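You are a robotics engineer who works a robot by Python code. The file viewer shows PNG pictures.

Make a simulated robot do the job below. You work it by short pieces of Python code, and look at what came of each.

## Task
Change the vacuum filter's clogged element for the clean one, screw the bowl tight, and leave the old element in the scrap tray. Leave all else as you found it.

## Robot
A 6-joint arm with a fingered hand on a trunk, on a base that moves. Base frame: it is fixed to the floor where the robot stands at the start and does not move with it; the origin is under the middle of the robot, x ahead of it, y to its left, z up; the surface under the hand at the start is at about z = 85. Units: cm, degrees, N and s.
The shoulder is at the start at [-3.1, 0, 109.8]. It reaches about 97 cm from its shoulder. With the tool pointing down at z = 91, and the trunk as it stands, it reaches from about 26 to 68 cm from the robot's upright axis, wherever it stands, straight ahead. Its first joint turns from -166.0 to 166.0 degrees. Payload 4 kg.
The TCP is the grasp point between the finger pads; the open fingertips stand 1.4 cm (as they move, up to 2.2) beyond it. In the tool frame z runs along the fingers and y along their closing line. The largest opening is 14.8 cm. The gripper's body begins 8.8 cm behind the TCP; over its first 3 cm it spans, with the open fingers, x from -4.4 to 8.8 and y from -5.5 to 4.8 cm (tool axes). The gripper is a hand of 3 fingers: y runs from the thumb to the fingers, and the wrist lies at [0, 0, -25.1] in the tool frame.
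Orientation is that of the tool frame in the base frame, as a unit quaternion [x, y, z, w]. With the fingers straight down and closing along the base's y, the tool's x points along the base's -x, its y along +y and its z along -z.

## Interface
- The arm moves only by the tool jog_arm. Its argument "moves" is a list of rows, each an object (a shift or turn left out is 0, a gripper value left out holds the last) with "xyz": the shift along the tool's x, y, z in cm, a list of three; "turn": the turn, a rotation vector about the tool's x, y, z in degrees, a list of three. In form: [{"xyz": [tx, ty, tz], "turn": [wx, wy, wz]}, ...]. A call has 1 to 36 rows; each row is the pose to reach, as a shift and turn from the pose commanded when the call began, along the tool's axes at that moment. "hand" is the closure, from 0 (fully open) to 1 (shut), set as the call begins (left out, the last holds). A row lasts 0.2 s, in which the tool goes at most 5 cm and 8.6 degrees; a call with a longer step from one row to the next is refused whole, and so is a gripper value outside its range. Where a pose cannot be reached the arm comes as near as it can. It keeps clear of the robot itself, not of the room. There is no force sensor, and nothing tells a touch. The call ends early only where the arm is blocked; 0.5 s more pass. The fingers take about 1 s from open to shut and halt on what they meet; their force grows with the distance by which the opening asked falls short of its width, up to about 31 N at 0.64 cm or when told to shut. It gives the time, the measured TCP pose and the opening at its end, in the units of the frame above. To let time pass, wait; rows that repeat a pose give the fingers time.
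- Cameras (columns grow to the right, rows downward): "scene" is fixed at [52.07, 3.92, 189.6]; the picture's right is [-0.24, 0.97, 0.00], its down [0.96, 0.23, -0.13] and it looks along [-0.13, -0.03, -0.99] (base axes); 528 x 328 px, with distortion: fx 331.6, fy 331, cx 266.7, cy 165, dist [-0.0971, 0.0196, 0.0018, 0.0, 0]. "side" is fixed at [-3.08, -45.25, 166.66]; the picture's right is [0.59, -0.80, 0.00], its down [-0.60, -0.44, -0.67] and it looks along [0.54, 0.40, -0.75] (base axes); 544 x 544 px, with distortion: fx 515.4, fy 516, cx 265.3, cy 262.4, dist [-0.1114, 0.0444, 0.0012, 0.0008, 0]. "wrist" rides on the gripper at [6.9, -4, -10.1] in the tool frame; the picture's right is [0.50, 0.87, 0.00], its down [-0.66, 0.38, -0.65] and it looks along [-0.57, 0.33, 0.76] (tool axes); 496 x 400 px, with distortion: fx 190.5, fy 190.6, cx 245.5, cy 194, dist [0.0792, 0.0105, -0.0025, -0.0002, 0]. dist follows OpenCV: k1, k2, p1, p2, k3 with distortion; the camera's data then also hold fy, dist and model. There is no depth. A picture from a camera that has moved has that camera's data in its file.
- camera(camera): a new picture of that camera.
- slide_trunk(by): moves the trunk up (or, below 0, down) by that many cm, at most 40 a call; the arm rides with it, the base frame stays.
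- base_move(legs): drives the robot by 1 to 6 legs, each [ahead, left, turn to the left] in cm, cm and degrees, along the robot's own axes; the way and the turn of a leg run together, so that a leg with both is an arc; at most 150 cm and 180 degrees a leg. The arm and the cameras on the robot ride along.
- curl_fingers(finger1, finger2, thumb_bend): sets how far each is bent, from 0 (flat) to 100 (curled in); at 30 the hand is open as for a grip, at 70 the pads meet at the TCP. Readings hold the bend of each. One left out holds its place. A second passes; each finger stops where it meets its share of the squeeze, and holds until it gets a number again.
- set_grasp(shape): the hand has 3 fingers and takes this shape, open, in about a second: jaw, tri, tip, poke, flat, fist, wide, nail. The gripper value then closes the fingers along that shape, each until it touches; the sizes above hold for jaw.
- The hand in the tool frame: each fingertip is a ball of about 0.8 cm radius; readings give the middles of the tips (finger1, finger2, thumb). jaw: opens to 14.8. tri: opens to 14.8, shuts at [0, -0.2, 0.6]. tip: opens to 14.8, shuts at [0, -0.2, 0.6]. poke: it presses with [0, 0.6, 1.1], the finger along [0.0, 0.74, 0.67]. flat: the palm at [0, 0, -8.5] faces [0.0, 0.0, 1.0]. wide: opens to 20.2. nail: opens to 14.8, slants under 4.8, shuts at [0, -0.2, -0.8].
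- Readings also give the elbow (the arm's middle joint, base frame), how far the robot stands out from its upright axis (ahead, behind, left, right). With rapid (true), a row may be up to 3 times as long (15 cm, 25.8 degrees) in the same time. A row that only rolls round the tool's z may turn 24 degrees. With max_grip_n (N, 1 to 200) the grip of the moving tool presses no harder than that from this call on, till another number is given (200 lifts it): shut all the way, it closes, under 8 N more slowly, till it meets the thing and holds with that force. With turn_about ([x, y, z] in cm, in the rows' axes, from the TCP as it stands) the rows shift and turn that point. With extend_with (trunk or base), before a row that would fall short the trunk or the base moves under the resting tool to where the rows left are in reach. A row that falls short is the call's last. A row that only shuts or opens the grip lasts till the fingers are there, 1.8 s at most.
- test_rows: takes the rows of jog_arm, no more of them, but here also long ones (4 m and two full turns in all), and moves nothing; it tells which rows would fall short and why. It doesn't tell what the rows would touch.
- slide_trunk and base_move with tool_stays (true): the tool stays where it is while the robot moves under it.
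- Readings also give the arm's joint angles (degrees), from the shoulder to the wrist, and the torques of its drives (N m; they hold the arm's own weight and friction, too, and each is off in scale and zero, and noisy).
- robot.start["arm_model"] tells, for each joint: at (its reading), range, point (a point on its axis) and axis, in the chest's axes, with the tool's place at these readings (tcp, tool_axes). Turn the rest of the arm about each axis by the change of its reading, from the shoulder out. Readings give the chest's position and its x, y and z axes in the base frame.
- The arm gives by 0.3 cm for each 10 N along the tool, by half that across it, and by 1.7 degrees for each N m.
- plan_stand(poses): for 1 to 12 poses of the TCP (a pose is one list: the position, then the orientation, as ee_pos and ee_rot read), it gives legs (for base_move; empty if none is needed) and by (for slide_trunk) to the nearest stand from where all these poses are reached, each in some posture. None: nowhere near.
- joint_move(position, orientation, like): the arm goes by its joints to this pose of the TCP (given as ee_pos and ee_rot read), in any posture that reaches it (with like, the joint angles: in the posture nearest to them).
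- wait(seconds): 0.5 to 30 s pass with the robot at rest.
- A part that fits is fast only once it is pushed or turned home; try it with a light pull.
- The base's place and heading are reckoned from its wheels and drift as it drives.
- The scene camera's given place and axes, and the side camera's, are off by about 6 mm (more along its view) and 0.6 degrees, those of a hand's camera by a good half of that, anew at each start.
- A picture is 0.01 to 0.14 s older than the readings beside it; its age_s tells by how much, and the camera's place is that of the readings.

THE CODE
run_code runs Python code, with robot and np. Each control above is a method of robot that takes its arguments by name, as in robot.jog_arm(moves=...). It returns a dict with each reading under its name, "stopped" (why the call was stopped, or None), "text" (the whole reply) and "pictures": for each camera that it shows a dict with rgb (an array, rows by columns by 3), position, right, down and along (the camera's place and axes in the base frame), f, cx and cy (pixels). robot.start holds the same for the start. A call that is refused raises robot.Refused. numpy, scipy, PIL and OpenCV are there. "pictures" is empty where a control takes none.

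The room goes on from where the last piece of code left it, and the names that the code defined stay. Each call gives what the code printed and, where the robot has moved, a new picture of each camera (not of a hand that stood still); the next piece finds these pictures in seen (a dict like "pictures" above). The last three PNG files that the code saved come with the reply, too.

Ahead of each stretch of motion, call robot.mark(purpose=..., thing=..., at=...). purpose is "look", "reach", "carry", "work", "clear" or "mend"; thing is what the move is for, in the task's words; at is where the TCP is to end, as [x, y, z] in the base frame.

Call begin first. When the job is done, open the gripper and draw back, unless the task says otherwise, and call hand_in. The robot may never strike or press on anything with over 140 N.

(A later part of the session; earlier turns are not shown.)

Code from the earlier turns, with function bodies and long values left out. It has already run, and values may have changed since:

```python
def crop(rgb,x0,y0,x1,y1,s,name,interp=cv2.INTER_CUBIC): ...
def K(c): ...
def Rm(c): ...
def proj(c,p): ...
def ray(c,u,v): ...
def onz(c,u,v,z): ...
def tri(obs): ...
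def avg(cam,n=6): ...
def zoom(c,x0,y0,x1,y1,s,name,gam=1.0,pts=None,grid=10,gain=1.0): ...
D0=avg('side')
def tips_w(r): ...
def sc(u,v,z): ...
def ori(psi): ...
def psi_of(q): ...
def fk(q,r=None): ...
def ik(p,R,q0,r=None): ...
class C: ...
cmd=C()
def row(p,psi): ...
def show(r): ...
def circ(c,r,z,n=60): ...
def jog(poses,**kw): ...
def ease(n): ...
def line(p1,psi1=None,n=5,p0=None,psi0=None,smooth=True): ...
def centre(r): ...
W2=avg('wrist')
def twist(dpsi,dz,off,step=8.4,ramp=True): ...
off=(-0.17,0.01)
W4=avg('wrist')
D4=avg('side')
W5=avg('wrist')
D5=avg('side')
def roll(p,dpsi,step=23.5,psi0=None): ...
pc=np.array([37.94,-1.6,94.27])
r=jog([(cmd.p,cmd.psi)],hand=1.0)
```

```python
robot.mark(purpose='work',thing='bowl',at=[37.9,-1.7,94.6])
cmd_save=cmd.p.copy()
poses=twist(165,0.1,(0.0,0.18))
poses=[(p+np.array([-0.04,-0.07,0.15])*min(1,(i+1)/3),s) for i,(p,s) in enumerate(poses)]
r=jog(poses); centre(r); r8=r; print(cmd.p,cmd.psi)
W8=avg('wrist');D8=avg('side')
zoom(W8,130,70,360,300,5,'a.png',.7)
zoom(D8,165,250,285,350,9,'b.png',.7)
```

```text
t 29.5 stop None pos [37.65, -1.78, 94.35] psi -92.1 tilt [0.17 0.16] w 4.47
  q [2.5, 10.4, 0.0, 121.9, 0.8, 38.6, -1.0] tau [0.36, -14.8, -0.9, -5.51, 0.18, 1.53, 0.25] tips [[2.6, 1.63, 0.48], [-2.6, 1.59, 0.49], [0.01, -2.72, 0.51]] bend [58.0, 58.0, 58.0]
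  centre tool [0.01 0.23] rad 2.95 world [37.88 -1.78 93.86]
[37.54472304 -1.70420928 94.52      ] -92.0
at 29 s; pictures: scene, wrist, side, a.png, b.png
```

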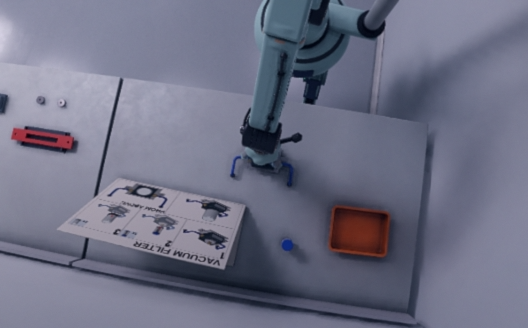

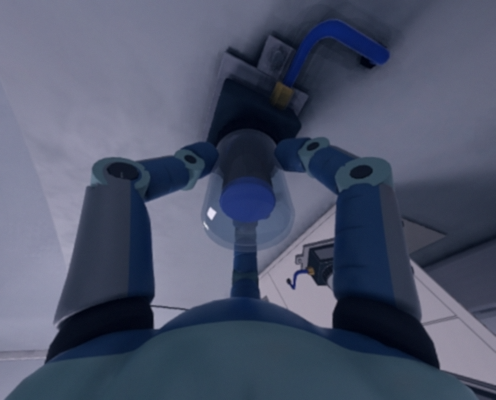

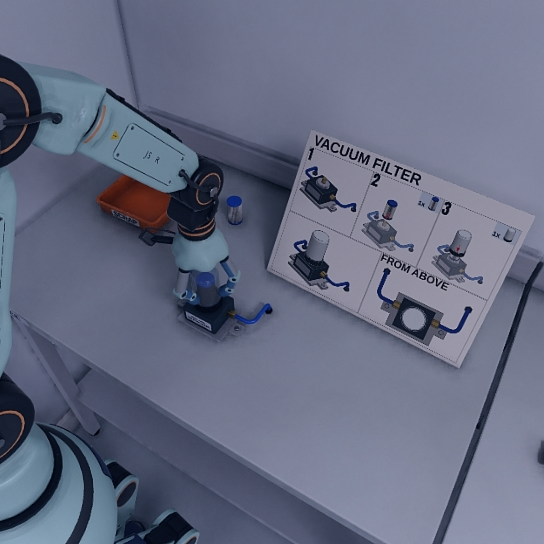

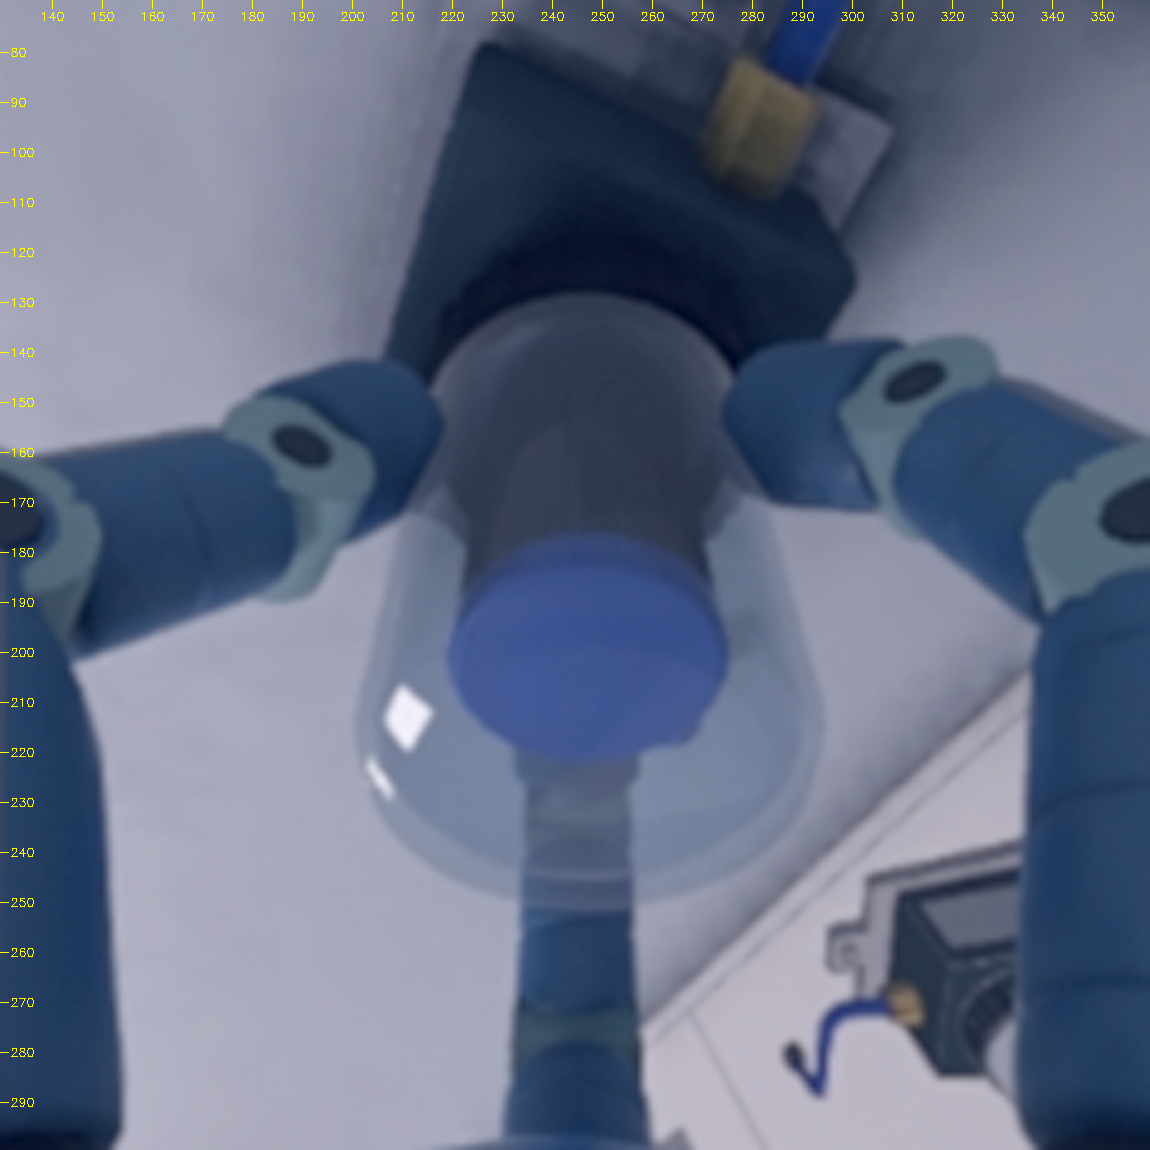

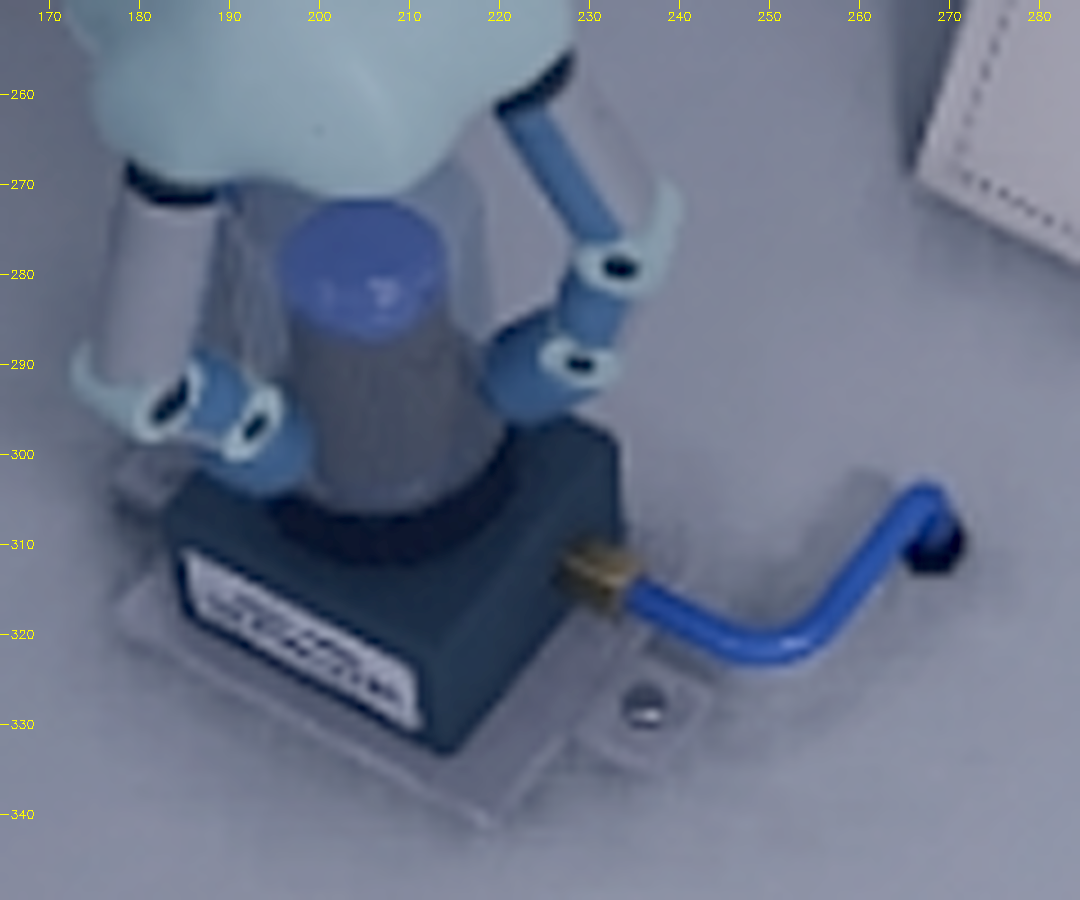

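```python
poses=twist(163,0.12,(0.0,0.2))
poses=[(p+np.array([0.1,-0.02,0.1])*min(1,(i+1)/3),s) for i,(p,s) in enumerate(poses)]
r=jog(poses); centre(r); r9=r; print(cmd.p,cmd.psi)
W9=avg('wrist');D9=avg('side')
zoom(W9,130,70,360,300,5,'a.png',.7)
zoom(D9,165,250,285,350,9,'b.png',.7)
```

```text
t 34.1 stop None pos [38.07, -1.75, 94.46] psi 71.2 tilt [-0.48  0.08] w 4.51
  q [2.5, 11.1, 0.0, 120.5, 0.6, 39.9, -164.1] tau [-0.09, -20.37, -0.6, -11.83, 0.26, -0.65, 0.23] tips [[2.54, 1.5, 0.5], [-2.6, 1.59, 0.49], [0.03, -2.8, 0.46]] bend [58.0, 58.0, 58.0]
  centre tool [-0.05  0.13] rad 2.93 world [37.96 -1.65 93.98]
[38.03370492 -1.79630281 94.74      ] 71.0
at 34 s; pictures: scene, wrist, side, a.png, b.png
```

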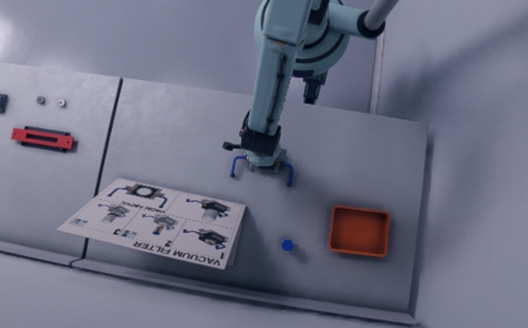

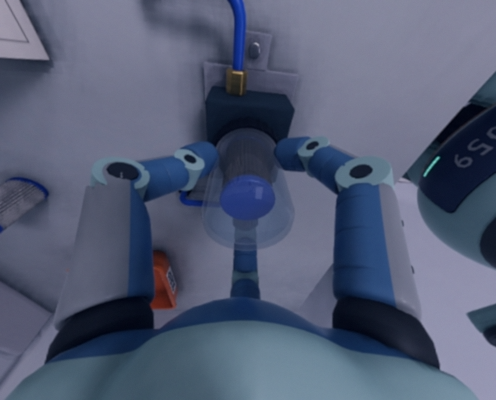

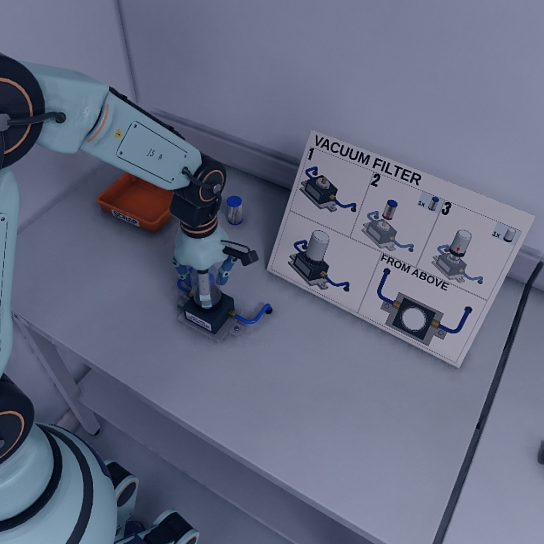

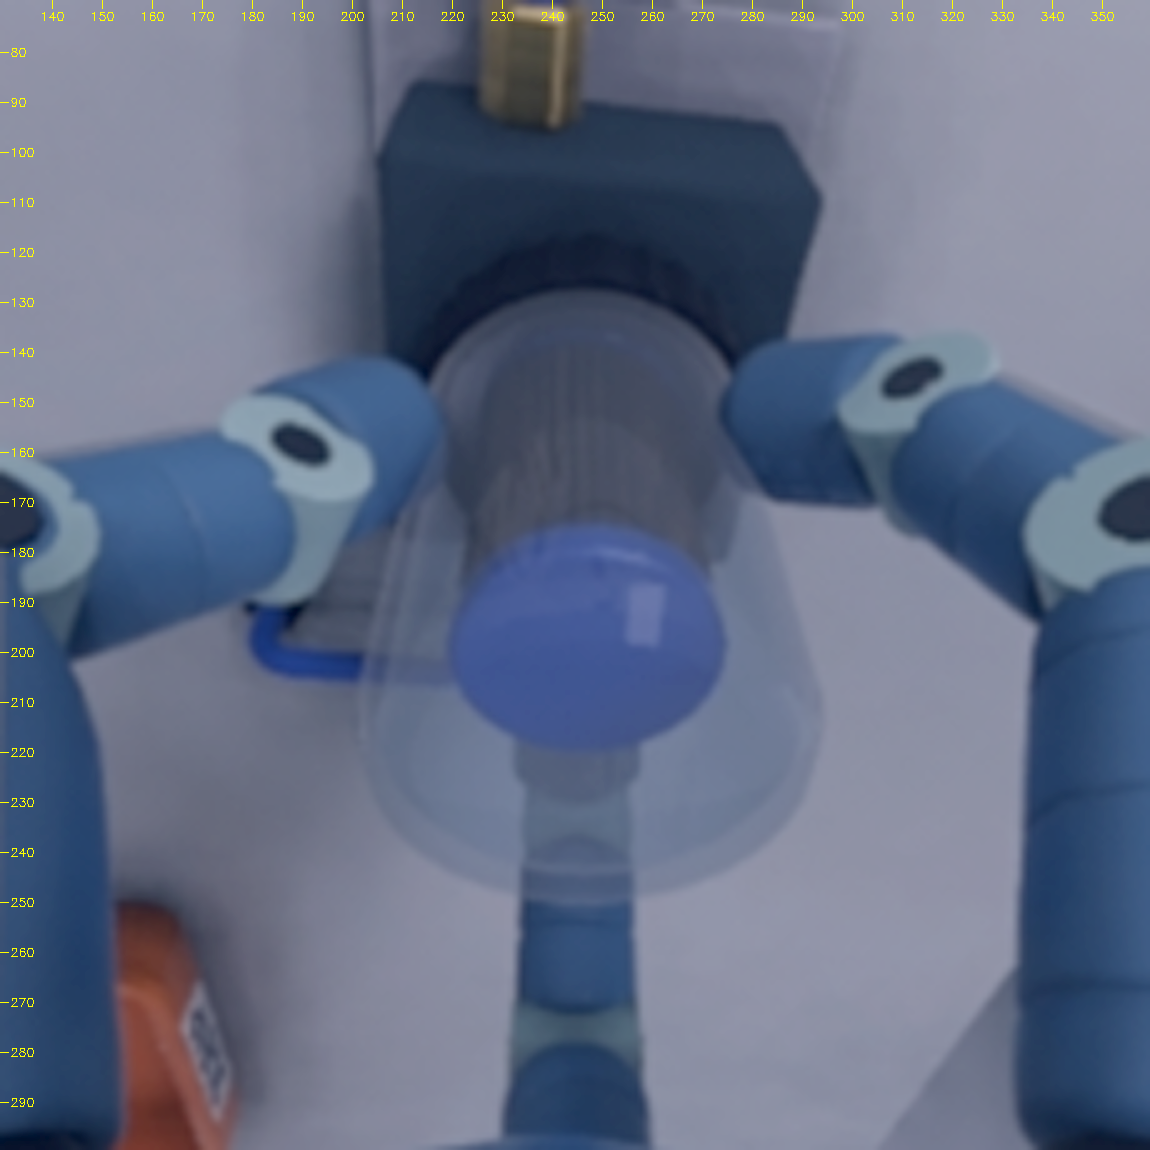

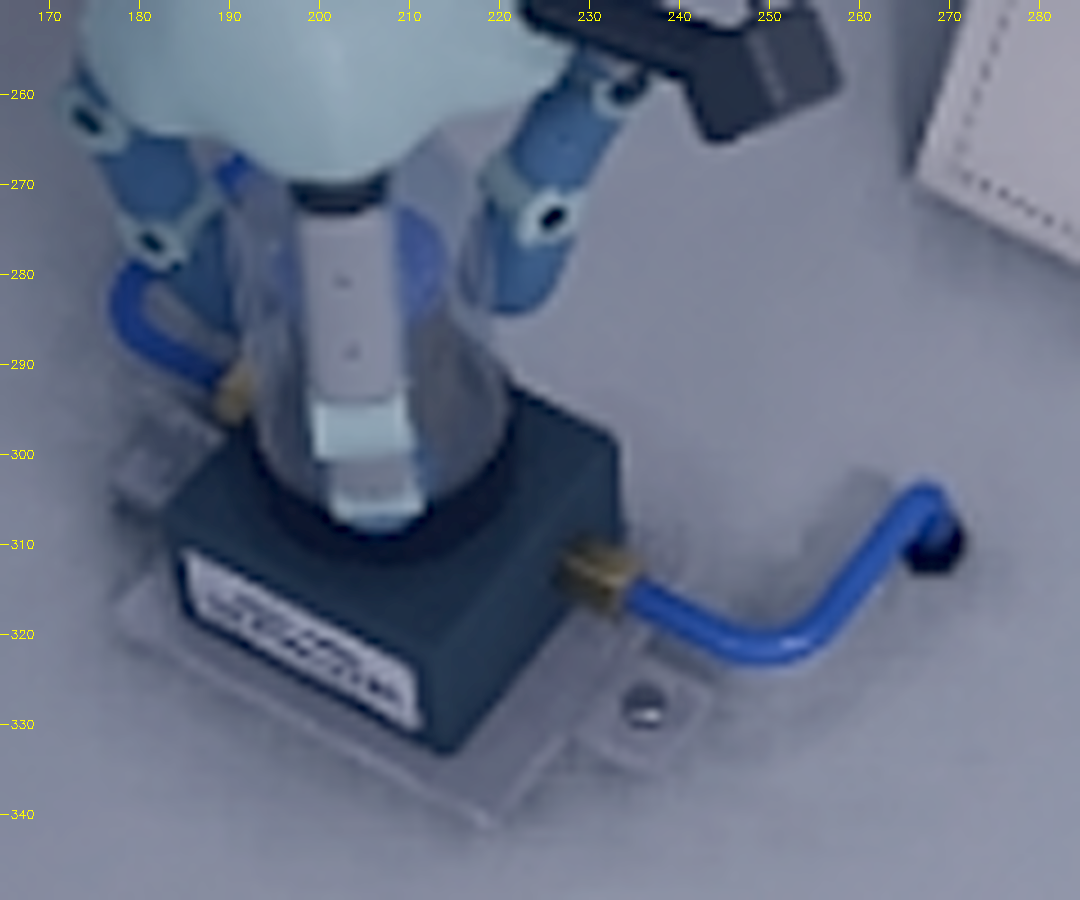

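```python
for n,D in [('D0',D0),('D4',D4),('D5',D5),('D8',D8),('D9',D9)]:
    g=D['rgb'].astype(float).mean(2)
    print(n,(g[300:318,197:200].mean(1)/g[340:350,170:180].mean()*100).round(0))
for n,D in [('D0',D0),('D4',D4),('D5',D5),('D8',D8),('D9',D9)]:
    g=D['rgb'].astype(float).mean(2)
    print(n,(g[300:318,212:215].mean(1)/g[340:350,170:180].mean()*100).round(0))
```

```text
D0 [37. 39. 42. 43. 37. 23. 13.  8.  8.  8.  9. 13. 16. 18. 21. 23. 21. 41.]
D4 [37. 39. 41. 43. 34. 19. 11.  9.  9.  9.  9. 13. 17. 19. 21. 23. 22. 42.]
D5 [51. 45. 32. 32. 27. 16.  8.  9.  9.  8. 10. 15. 17. 18. 21. 23. 21. 42.]
D8 [52. 52. 52. 46. 30. 13.  9.  9. 10.  9. 11. 15. 17. 18. 21. 23. 22. 42.]
D9 [33. 34. 35. 31. 24. 12.  9. 10. 10.  9. 12. 16. 17. 18. 21. 23. 22. 42.]
D0 [43. 43. 42. 42. 42. 35. 20. 10. 11. 10. 10. 10. 11. 17. 19. 20. 20. 20.]
D4 [37. 38. 34. 34. 36. 33. 18. 10. 10. 10. 10. 10. 12. 18. 19. 20. 20. 20.]
D5 [44. 45. 46. 45. 42. 30. 13.  9.  9. 10. 10. 10. 14. 18. 19. 20. 21. 21.]
D8 [43. 43. 42. 41. 37. 25. 11. 10. 10. 10. 10. 11. 15. 18. 19. 20. 20. 20.]
D9 [44. 46. 44. 43. 38. 22. 11.  9. 10. 10. 10. 11. 15. 18. 19. 21. 21. 20.]
at 34 s; pictures: none, as the robot has not moved
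```

```python
pc=np.array([37.87,-1.70,94.45])
robot.mark(purpose='reach',thing='bowl',at=list(pc))
r=jog([(pc,cmd.psi),(pc,cmd.psi)]+roll(pc,-328),hand=0.5)
r10=r;W10=avg('wrist')
r=jog([(cmd.p,cmd.psi)],hand=1.0); centre(r); r11=r
robot.mark(purpose='work',thing='bowl',at=[37.87,-1.7,94.8])
pu=pc+[0,0,0.3]
r=jog([(pu,cmd.psi+5)]+roll(pu,160,step=20,psi0=cmd.psi+5)); centre(r); r12=r; print(cmd.p,cmd.psi)
W12=avg('wrist');D12=avg('side')
zoom(W12,130,70,360,300,5,'a.png',.7)
zoom(D12,165,250,285,350,9,'b.png',.7)
```

```text
t 38.3 stop None pos [37.92, -1.61, 94.49] psi 102.8 tilt [-0.09  0.07] w 7.37
  q [2.5, 10.7, 0.0, 120.9, 0.7, 39.7, 164.1] tau [-0.39, -12.59, -0.74, -6.5, 0.26, 0.06, 0.25] tips [[3.84, 2.17, 0.54], [-3.76, 2.3, 0.56], [0.0, -4.48, 0.62]] bend [50.0, 50.0, 50.0]
t 40.3 stop None pos [37.9, -1.68, 94.37] psi 102.9 tilt [-0.16 -0.02] w 4.63
  q [2.4, 10.8, 0.0, 120.9, 0.6, 39.6, 164.1] tau [-0.22, -13.44, -0.72, -7.39, 0.23, 0.11, 0.36] tips [[2.57, 1.43, 0.53], [-2.47, 1.46, 0.46], [-0.05, -2.92, 0.56]] bend [58.0, 59.0, 57.0]
  centre tool [ 0.04 -0.01] rad 2.91 world [37.92 -1.72 93.85]
t 42.7 stop None pos [37.79, -1.52, 94.47] psi -91.9 tilt [ 0.16 -0.  ] w 4.64
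  q [2.4, 10.4, 0.0, 121.3, 0.5, 39.2, -0.8] tau [-1.11, -16.65, -0.67, -9.33, 0.71, -0.12, 0.27] tips [[2.55, 1.45, 0.51], [-2.59, 1.58, 0.51], [-0.05, -2.92, 0.56]] bend [59.0, 59.0, 57.0]
  centre tool [-0.06  0.04] rad 2.96 world [37.83 -1.58 93.94]
[37.87 -1.7  94.75] -92.0
at 43 s; pictures: scene, wrist, side, a.png, b.png
```

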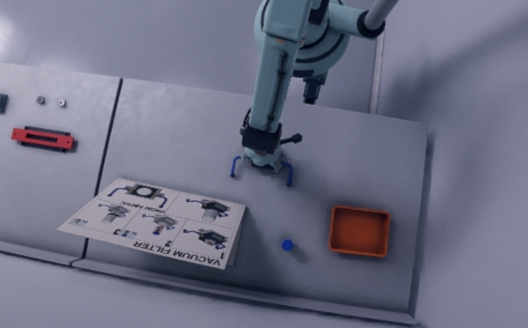

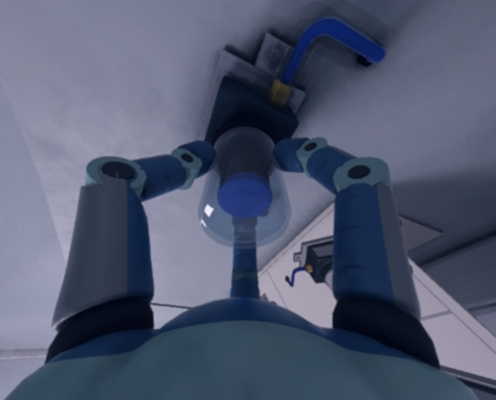

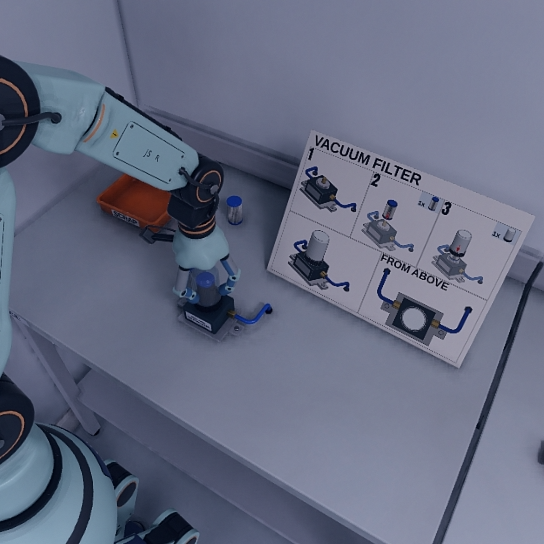

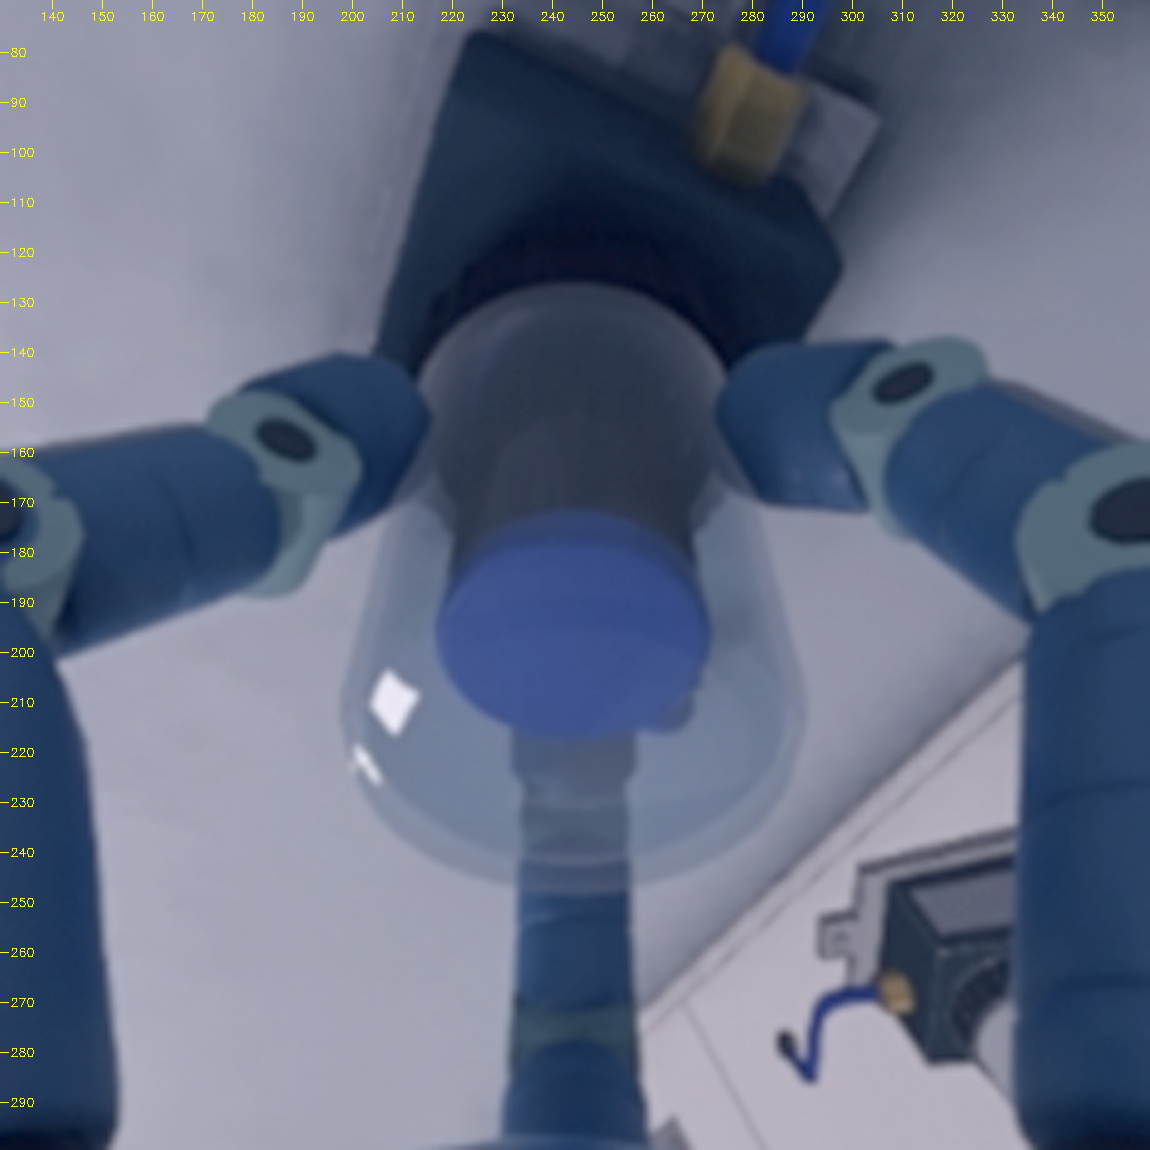

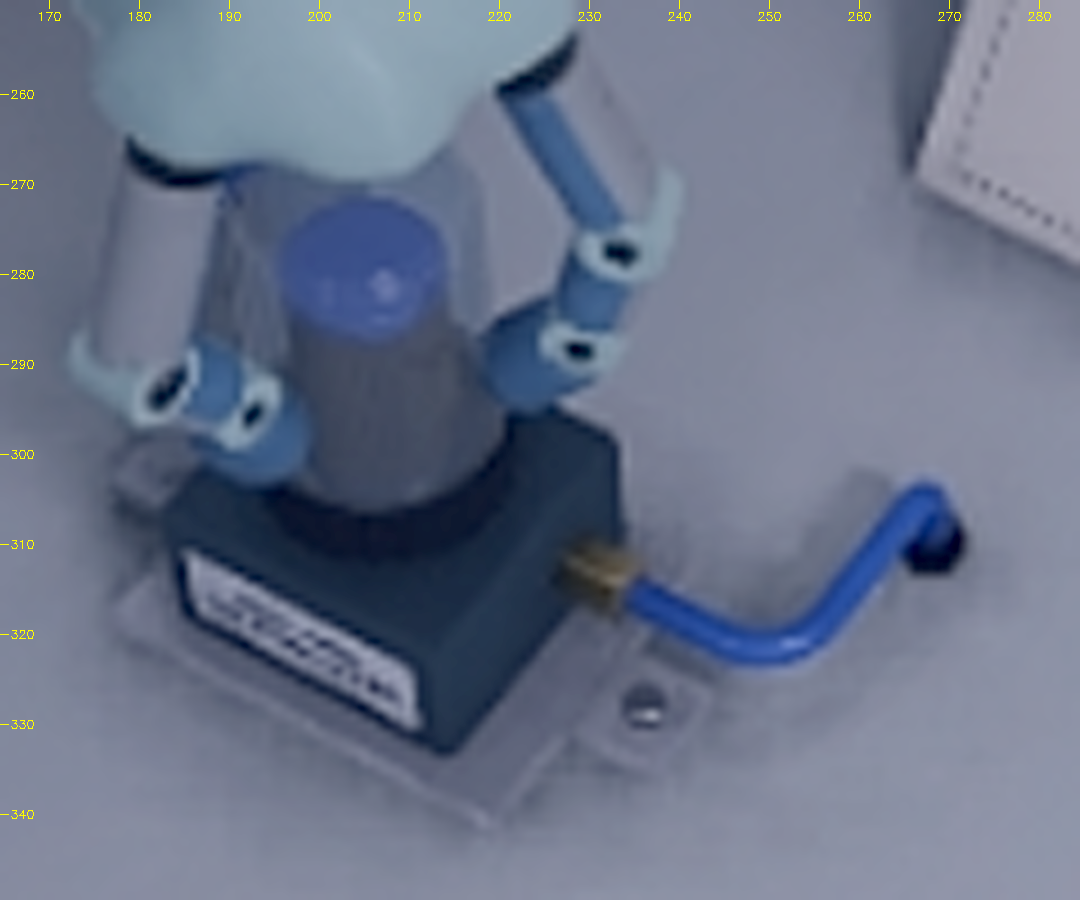

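```python
r=jog(roll(cmd.p,163,step=21)); centre(r); r13=r; print(cmd.p,cmd.psi)
W13=avg('wrist');D13=avg('side')
zoom(W13,130,70,360,300,5,'a.png',.7)
zoom(D13,165,250,285,350,9,'b.png',.7)
for n,D in [('D0',D0),('D9',D9),('D12',D12),('D13',D13)]:
    g=D['rgb'].astype(float).mean(2)
    print(n,(g[300:318,212:215].mean(1)/g[340:350,170:180].mean()*100).round(0))
```

```text
t 44.8 stop None pos [37.9, -1.6, 94.6] psi 71.0 tilt [-0.23  0.12] w 4.64
  q [2.6, 10.7, 0.0, 120.8, 0.9, 39.9, -164.4] tau [-0.34, -14.18, -0.78, -8.13, 0.2, -0.21, 0.3] tips [[2.54, 1.53, 0.48], [-2.53, 1.5, 0.46], [-0.05, -2.92, 0.56]] bend [59.0, 59.0, 57.0]
  centre tool [0.01 0.02] rad 2.94 world [37.87 -1.61 94.1 ]
[37.87 -1.7  94.75] 71.0
D0 [43. 43. 42. 42. 42. 35. 20. 10. 11. 10. 10. 10. 11. 17. 19. 20. 20. 20.]
D9 [44. 46. 44. 43. 38. 22. 11.  9. 10. 10. 10. 11. 15. 18. 19. 21. 21. 20.]
D12 [43. 42. 41. 40. 34. 17. 11. 11. 11. 11. 11. 13. 17. 18. 19. 20. 20. 21.]
D13 [43. 43. 41. 39. 29. 13. 10. 10. 10. 10. 10. 13. 18. 19. 19. 21. 20. 20.]
at 45 s; pictures: scene, wrist, side, a.png, b.png
```

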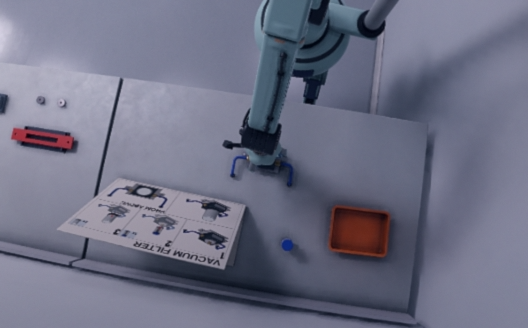

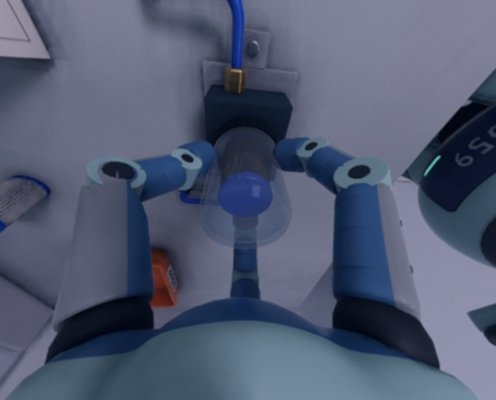

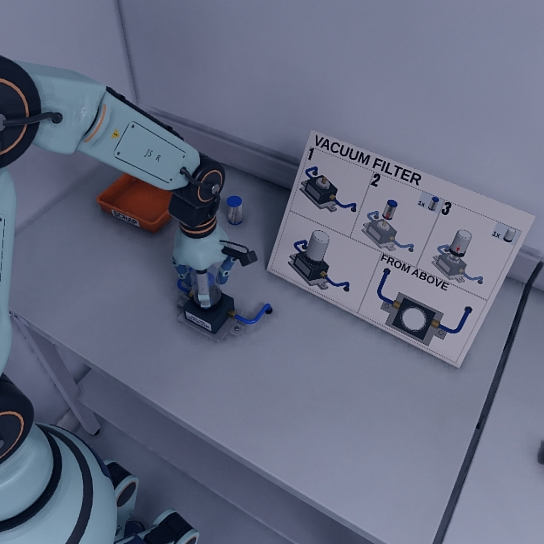

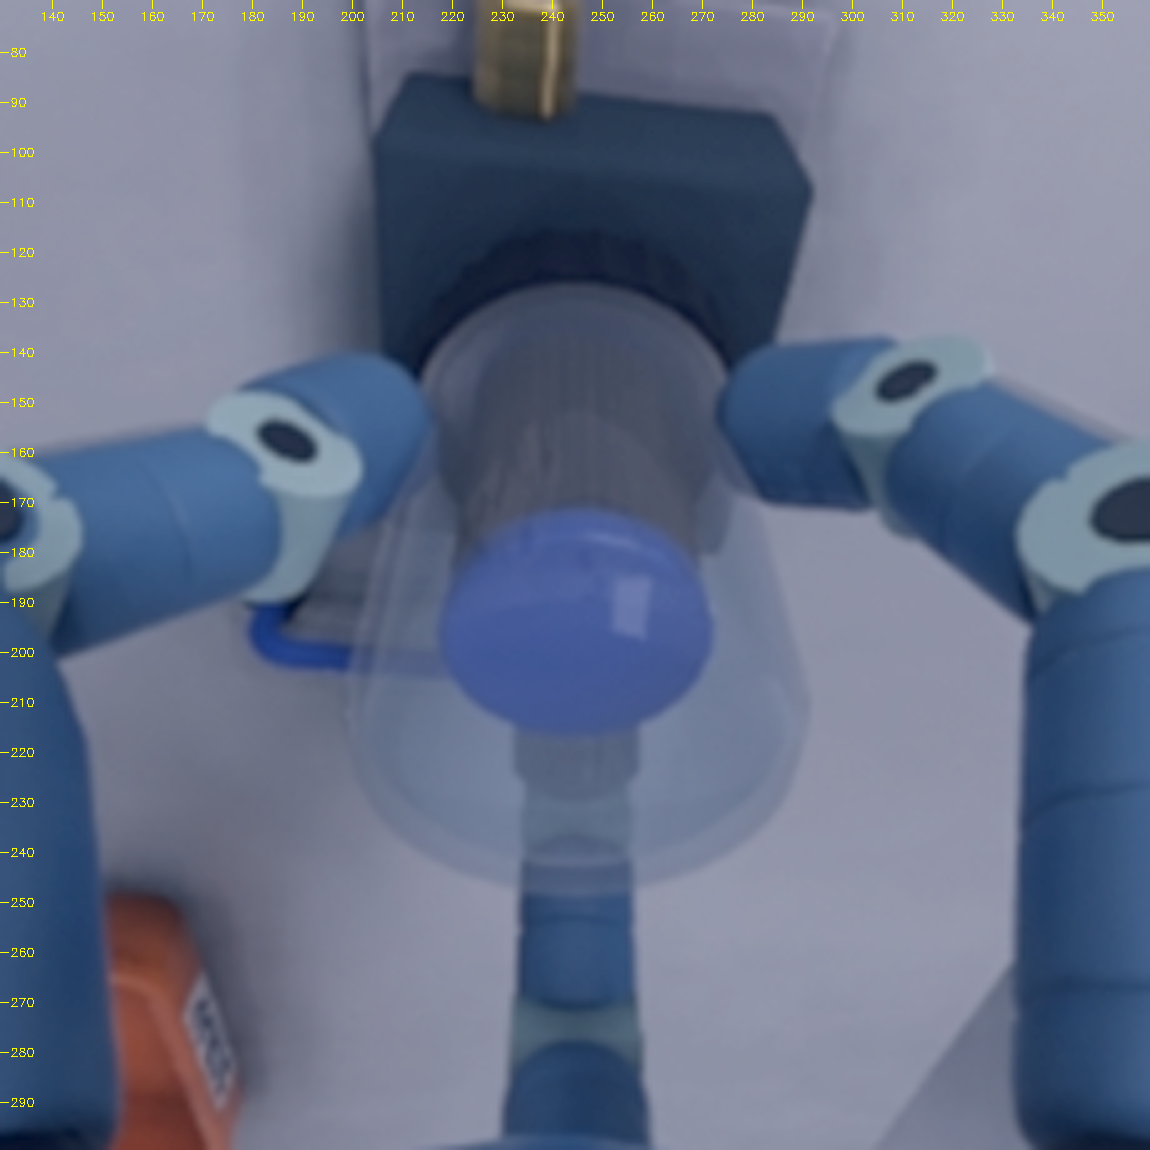

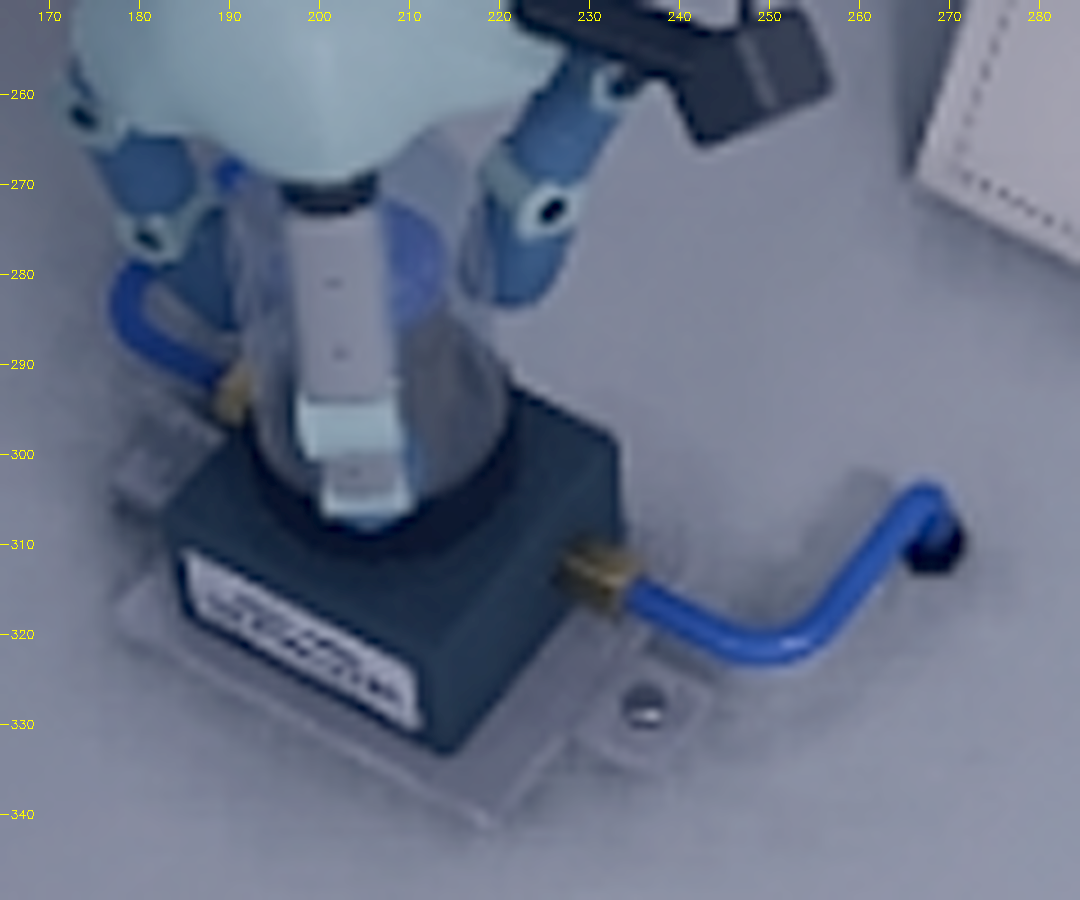

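```python
r=jog(line(cmd.p+[0,0,0.3],n=2)); centre(r); r14=r; print(cmd.p,cmd.psi)
```

```text
t 45.2 stop None pos [37.89, -1.6, 94.64] psi 70.9 tilt [-0.29  0.21] w 4.64
  q [2.6, 10.5, 0.0, 120.8, 0.9, 40.0, -164.2] tau [-0.44, -16.74, -0.67, -9.49, 0.19, 0.08, 0.33] tips [[2.54, 1.53, 0.48], [-2.53, 1.5, 0.46], [-0.05, -2.92, 0.56]] bend [59.0, 59.0, 57.0]
  centre tool [0.01 0.02] rad 2.94 world [37.86 -1.6  94.14]
[37.87 -1.7  95.05] 71.0
at 45 s; pictures: scene, wrist, side
```

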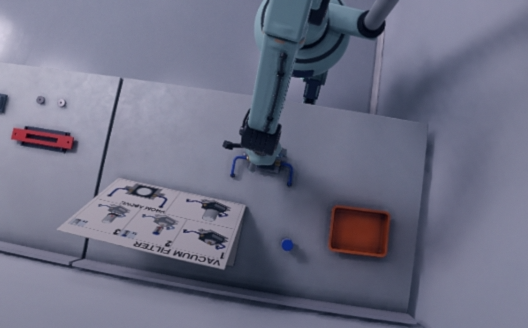

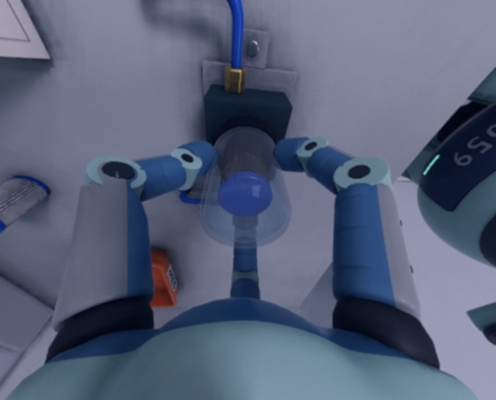

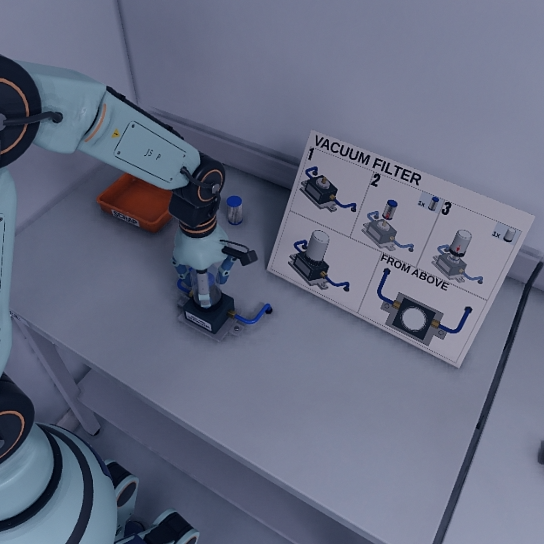

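```python
pc=np.array([37.87,-1.70,94.6])
robot.mark(purpose='reach',thing='bowl',at=list(pc))
r=jog([(pc,cmd.psi),(pc,cmd.psi)]+roll(pc,-328),hand=0.5)
r15=r
r=jog([(cmd.p,cmd.psi)],hand=1.0); centre(r); r16=r
robot.mark(purpose='work',thing='bowl',at=[37.87,-1.7,95.0])
pu=pc+[0,0,0.4]
r=jog([(pu,cmd.psi+5)]+roll(pu,160,step=21,psi0=cmd.psi+5)); centre(r); r17=r; print(cmd.p,cmd.psi)
W17=avg('wrist');D17=avg('side')
zoom(W17,130,70,360,300,5,'a.png',.7)
zoom(D17,165,250,285,350,9,'b.png',.7)
```

```text
t 49.7 stop None pos [37.93, -1.64, 94.51] psi 103.1 tilt [-0.02  0.16] w 7.41
  q [2.5, 10.6, 0.0, 120.9, 0.9, 39.8, 163.8] tau [-0.31, -12.65, -0.61, -6.25, 0.3, 0.03, 0.27] tips [[3.88, 2.19, 0.58], [-3.86, 2.28, 0.55], [0.04, -4.47, 0.64]] bend [50.0, 50.0, 50.0]
t 52.0 stop None pos [37.94, -1.63, 94.46] psi 102.9 tilt [-0.02  0.16] w 4.64
  q [2.5, 10.6, 0.0, 121.0, 0.9, 39.7, 163.8] tau [0.58, -14.87, -0.82, -6.71, 0.2, 0.54, 0.22] tips [[2.6, 1.49, 0.54], [-2.46, 1.44, 0.56], [0.08, -2.9, 0.54]] bend [59.0, 59.0, 57.0]
  centre tool [0.08 0.02] rad 2.92 world [37.94 -1.71 93.91]
t 54.5 stop None pos [37.89, -1.73, 95.05] psi -91.7 tilt [0.   0.32] w 4.64
  q [2.7, 9.9, 0.0, 121.0, 1.1, 40.0, -1.8] tau [-0.27, -13.01, -0.81, -6.43, 0.29, 0.09, 0.36] tips [[2.6, 1.49, 0.54], [-2.46, 1.44, 0.56], [0.08, -2.9, 0.54]] bend [59.0, 59.0, 57.0]
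  centre tool [0.08 0.02] rad 2.92 world [37.91 -1.64 94.5 ]
[37.87 -1.7  95.  ] -92.0
at 54 s; pictures: scene, wrist, side, a.png, b.png
```

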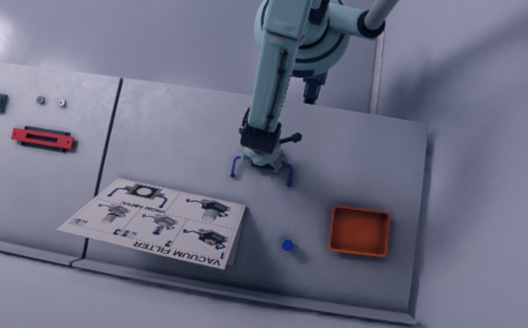

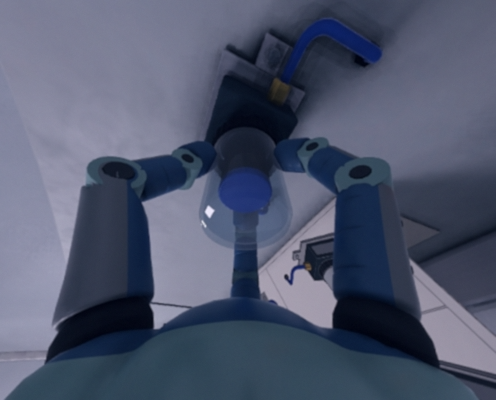

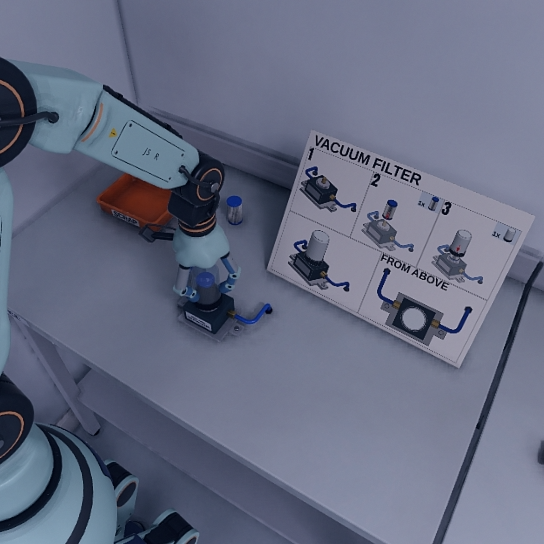

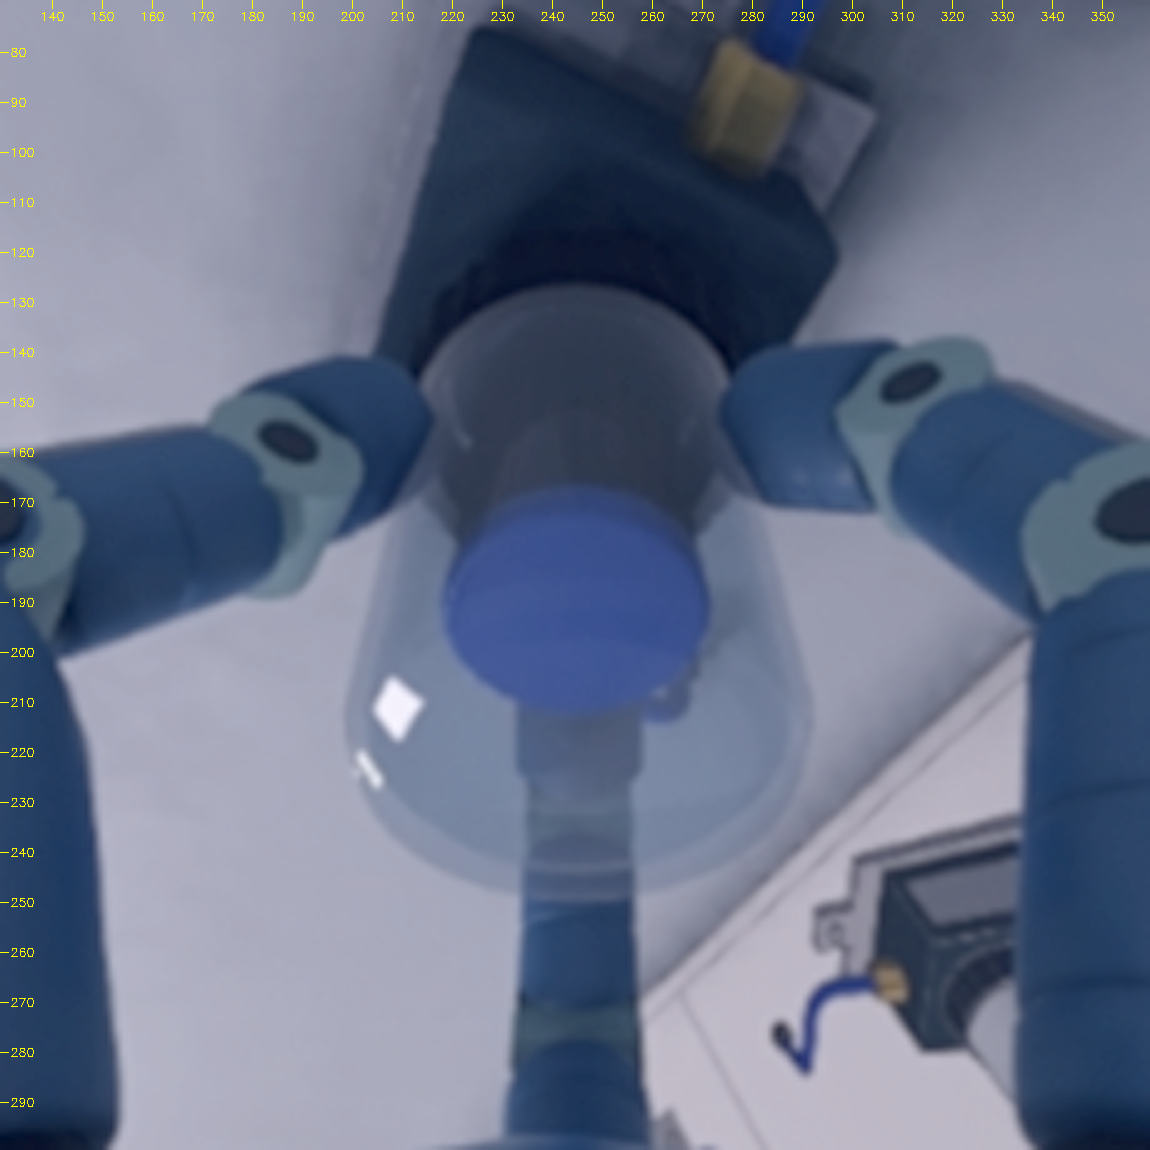

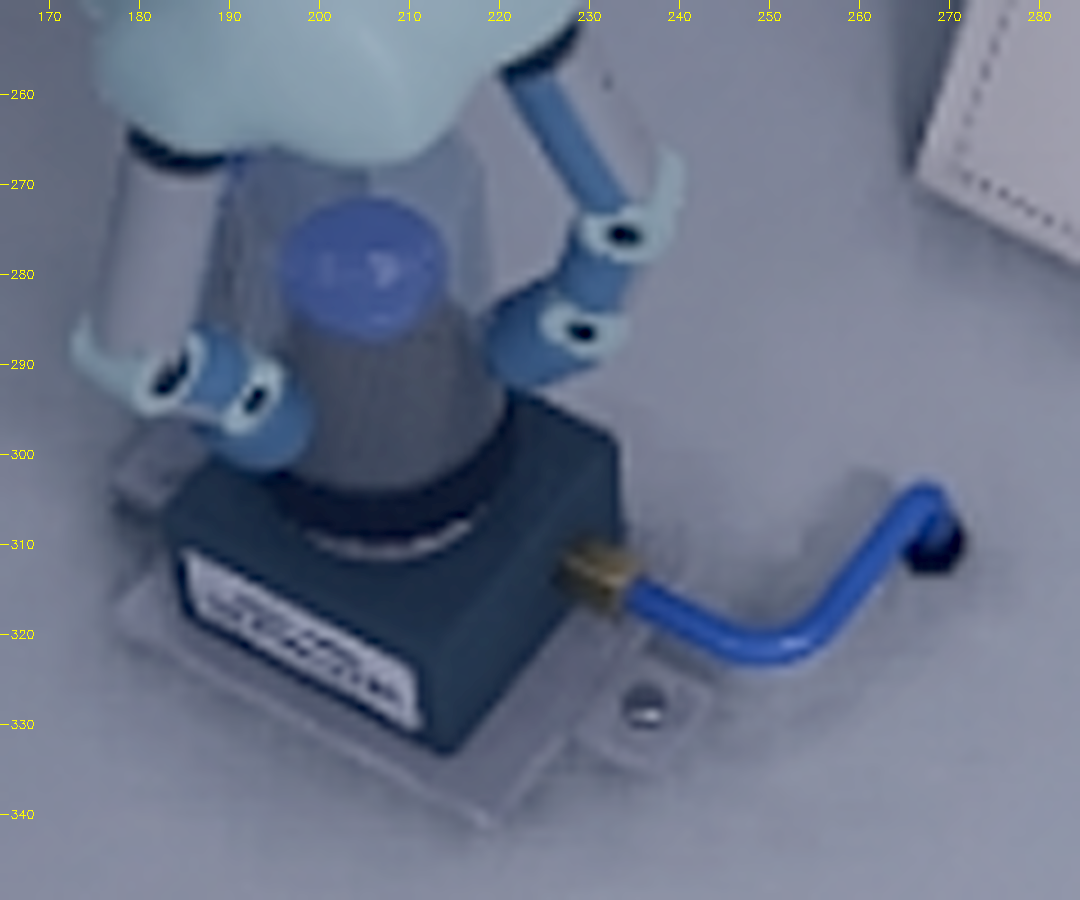

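```python
zoom(W2,160,0,340,170,6,'a.png',.7)
zoom(W8,190,0,410,150,5,'b.png',.6)
zoom(W5,130,0,320,150,6,'c.png',.7)
```

```text
at 54 s; pictures: a.png, b.png, c.png
```

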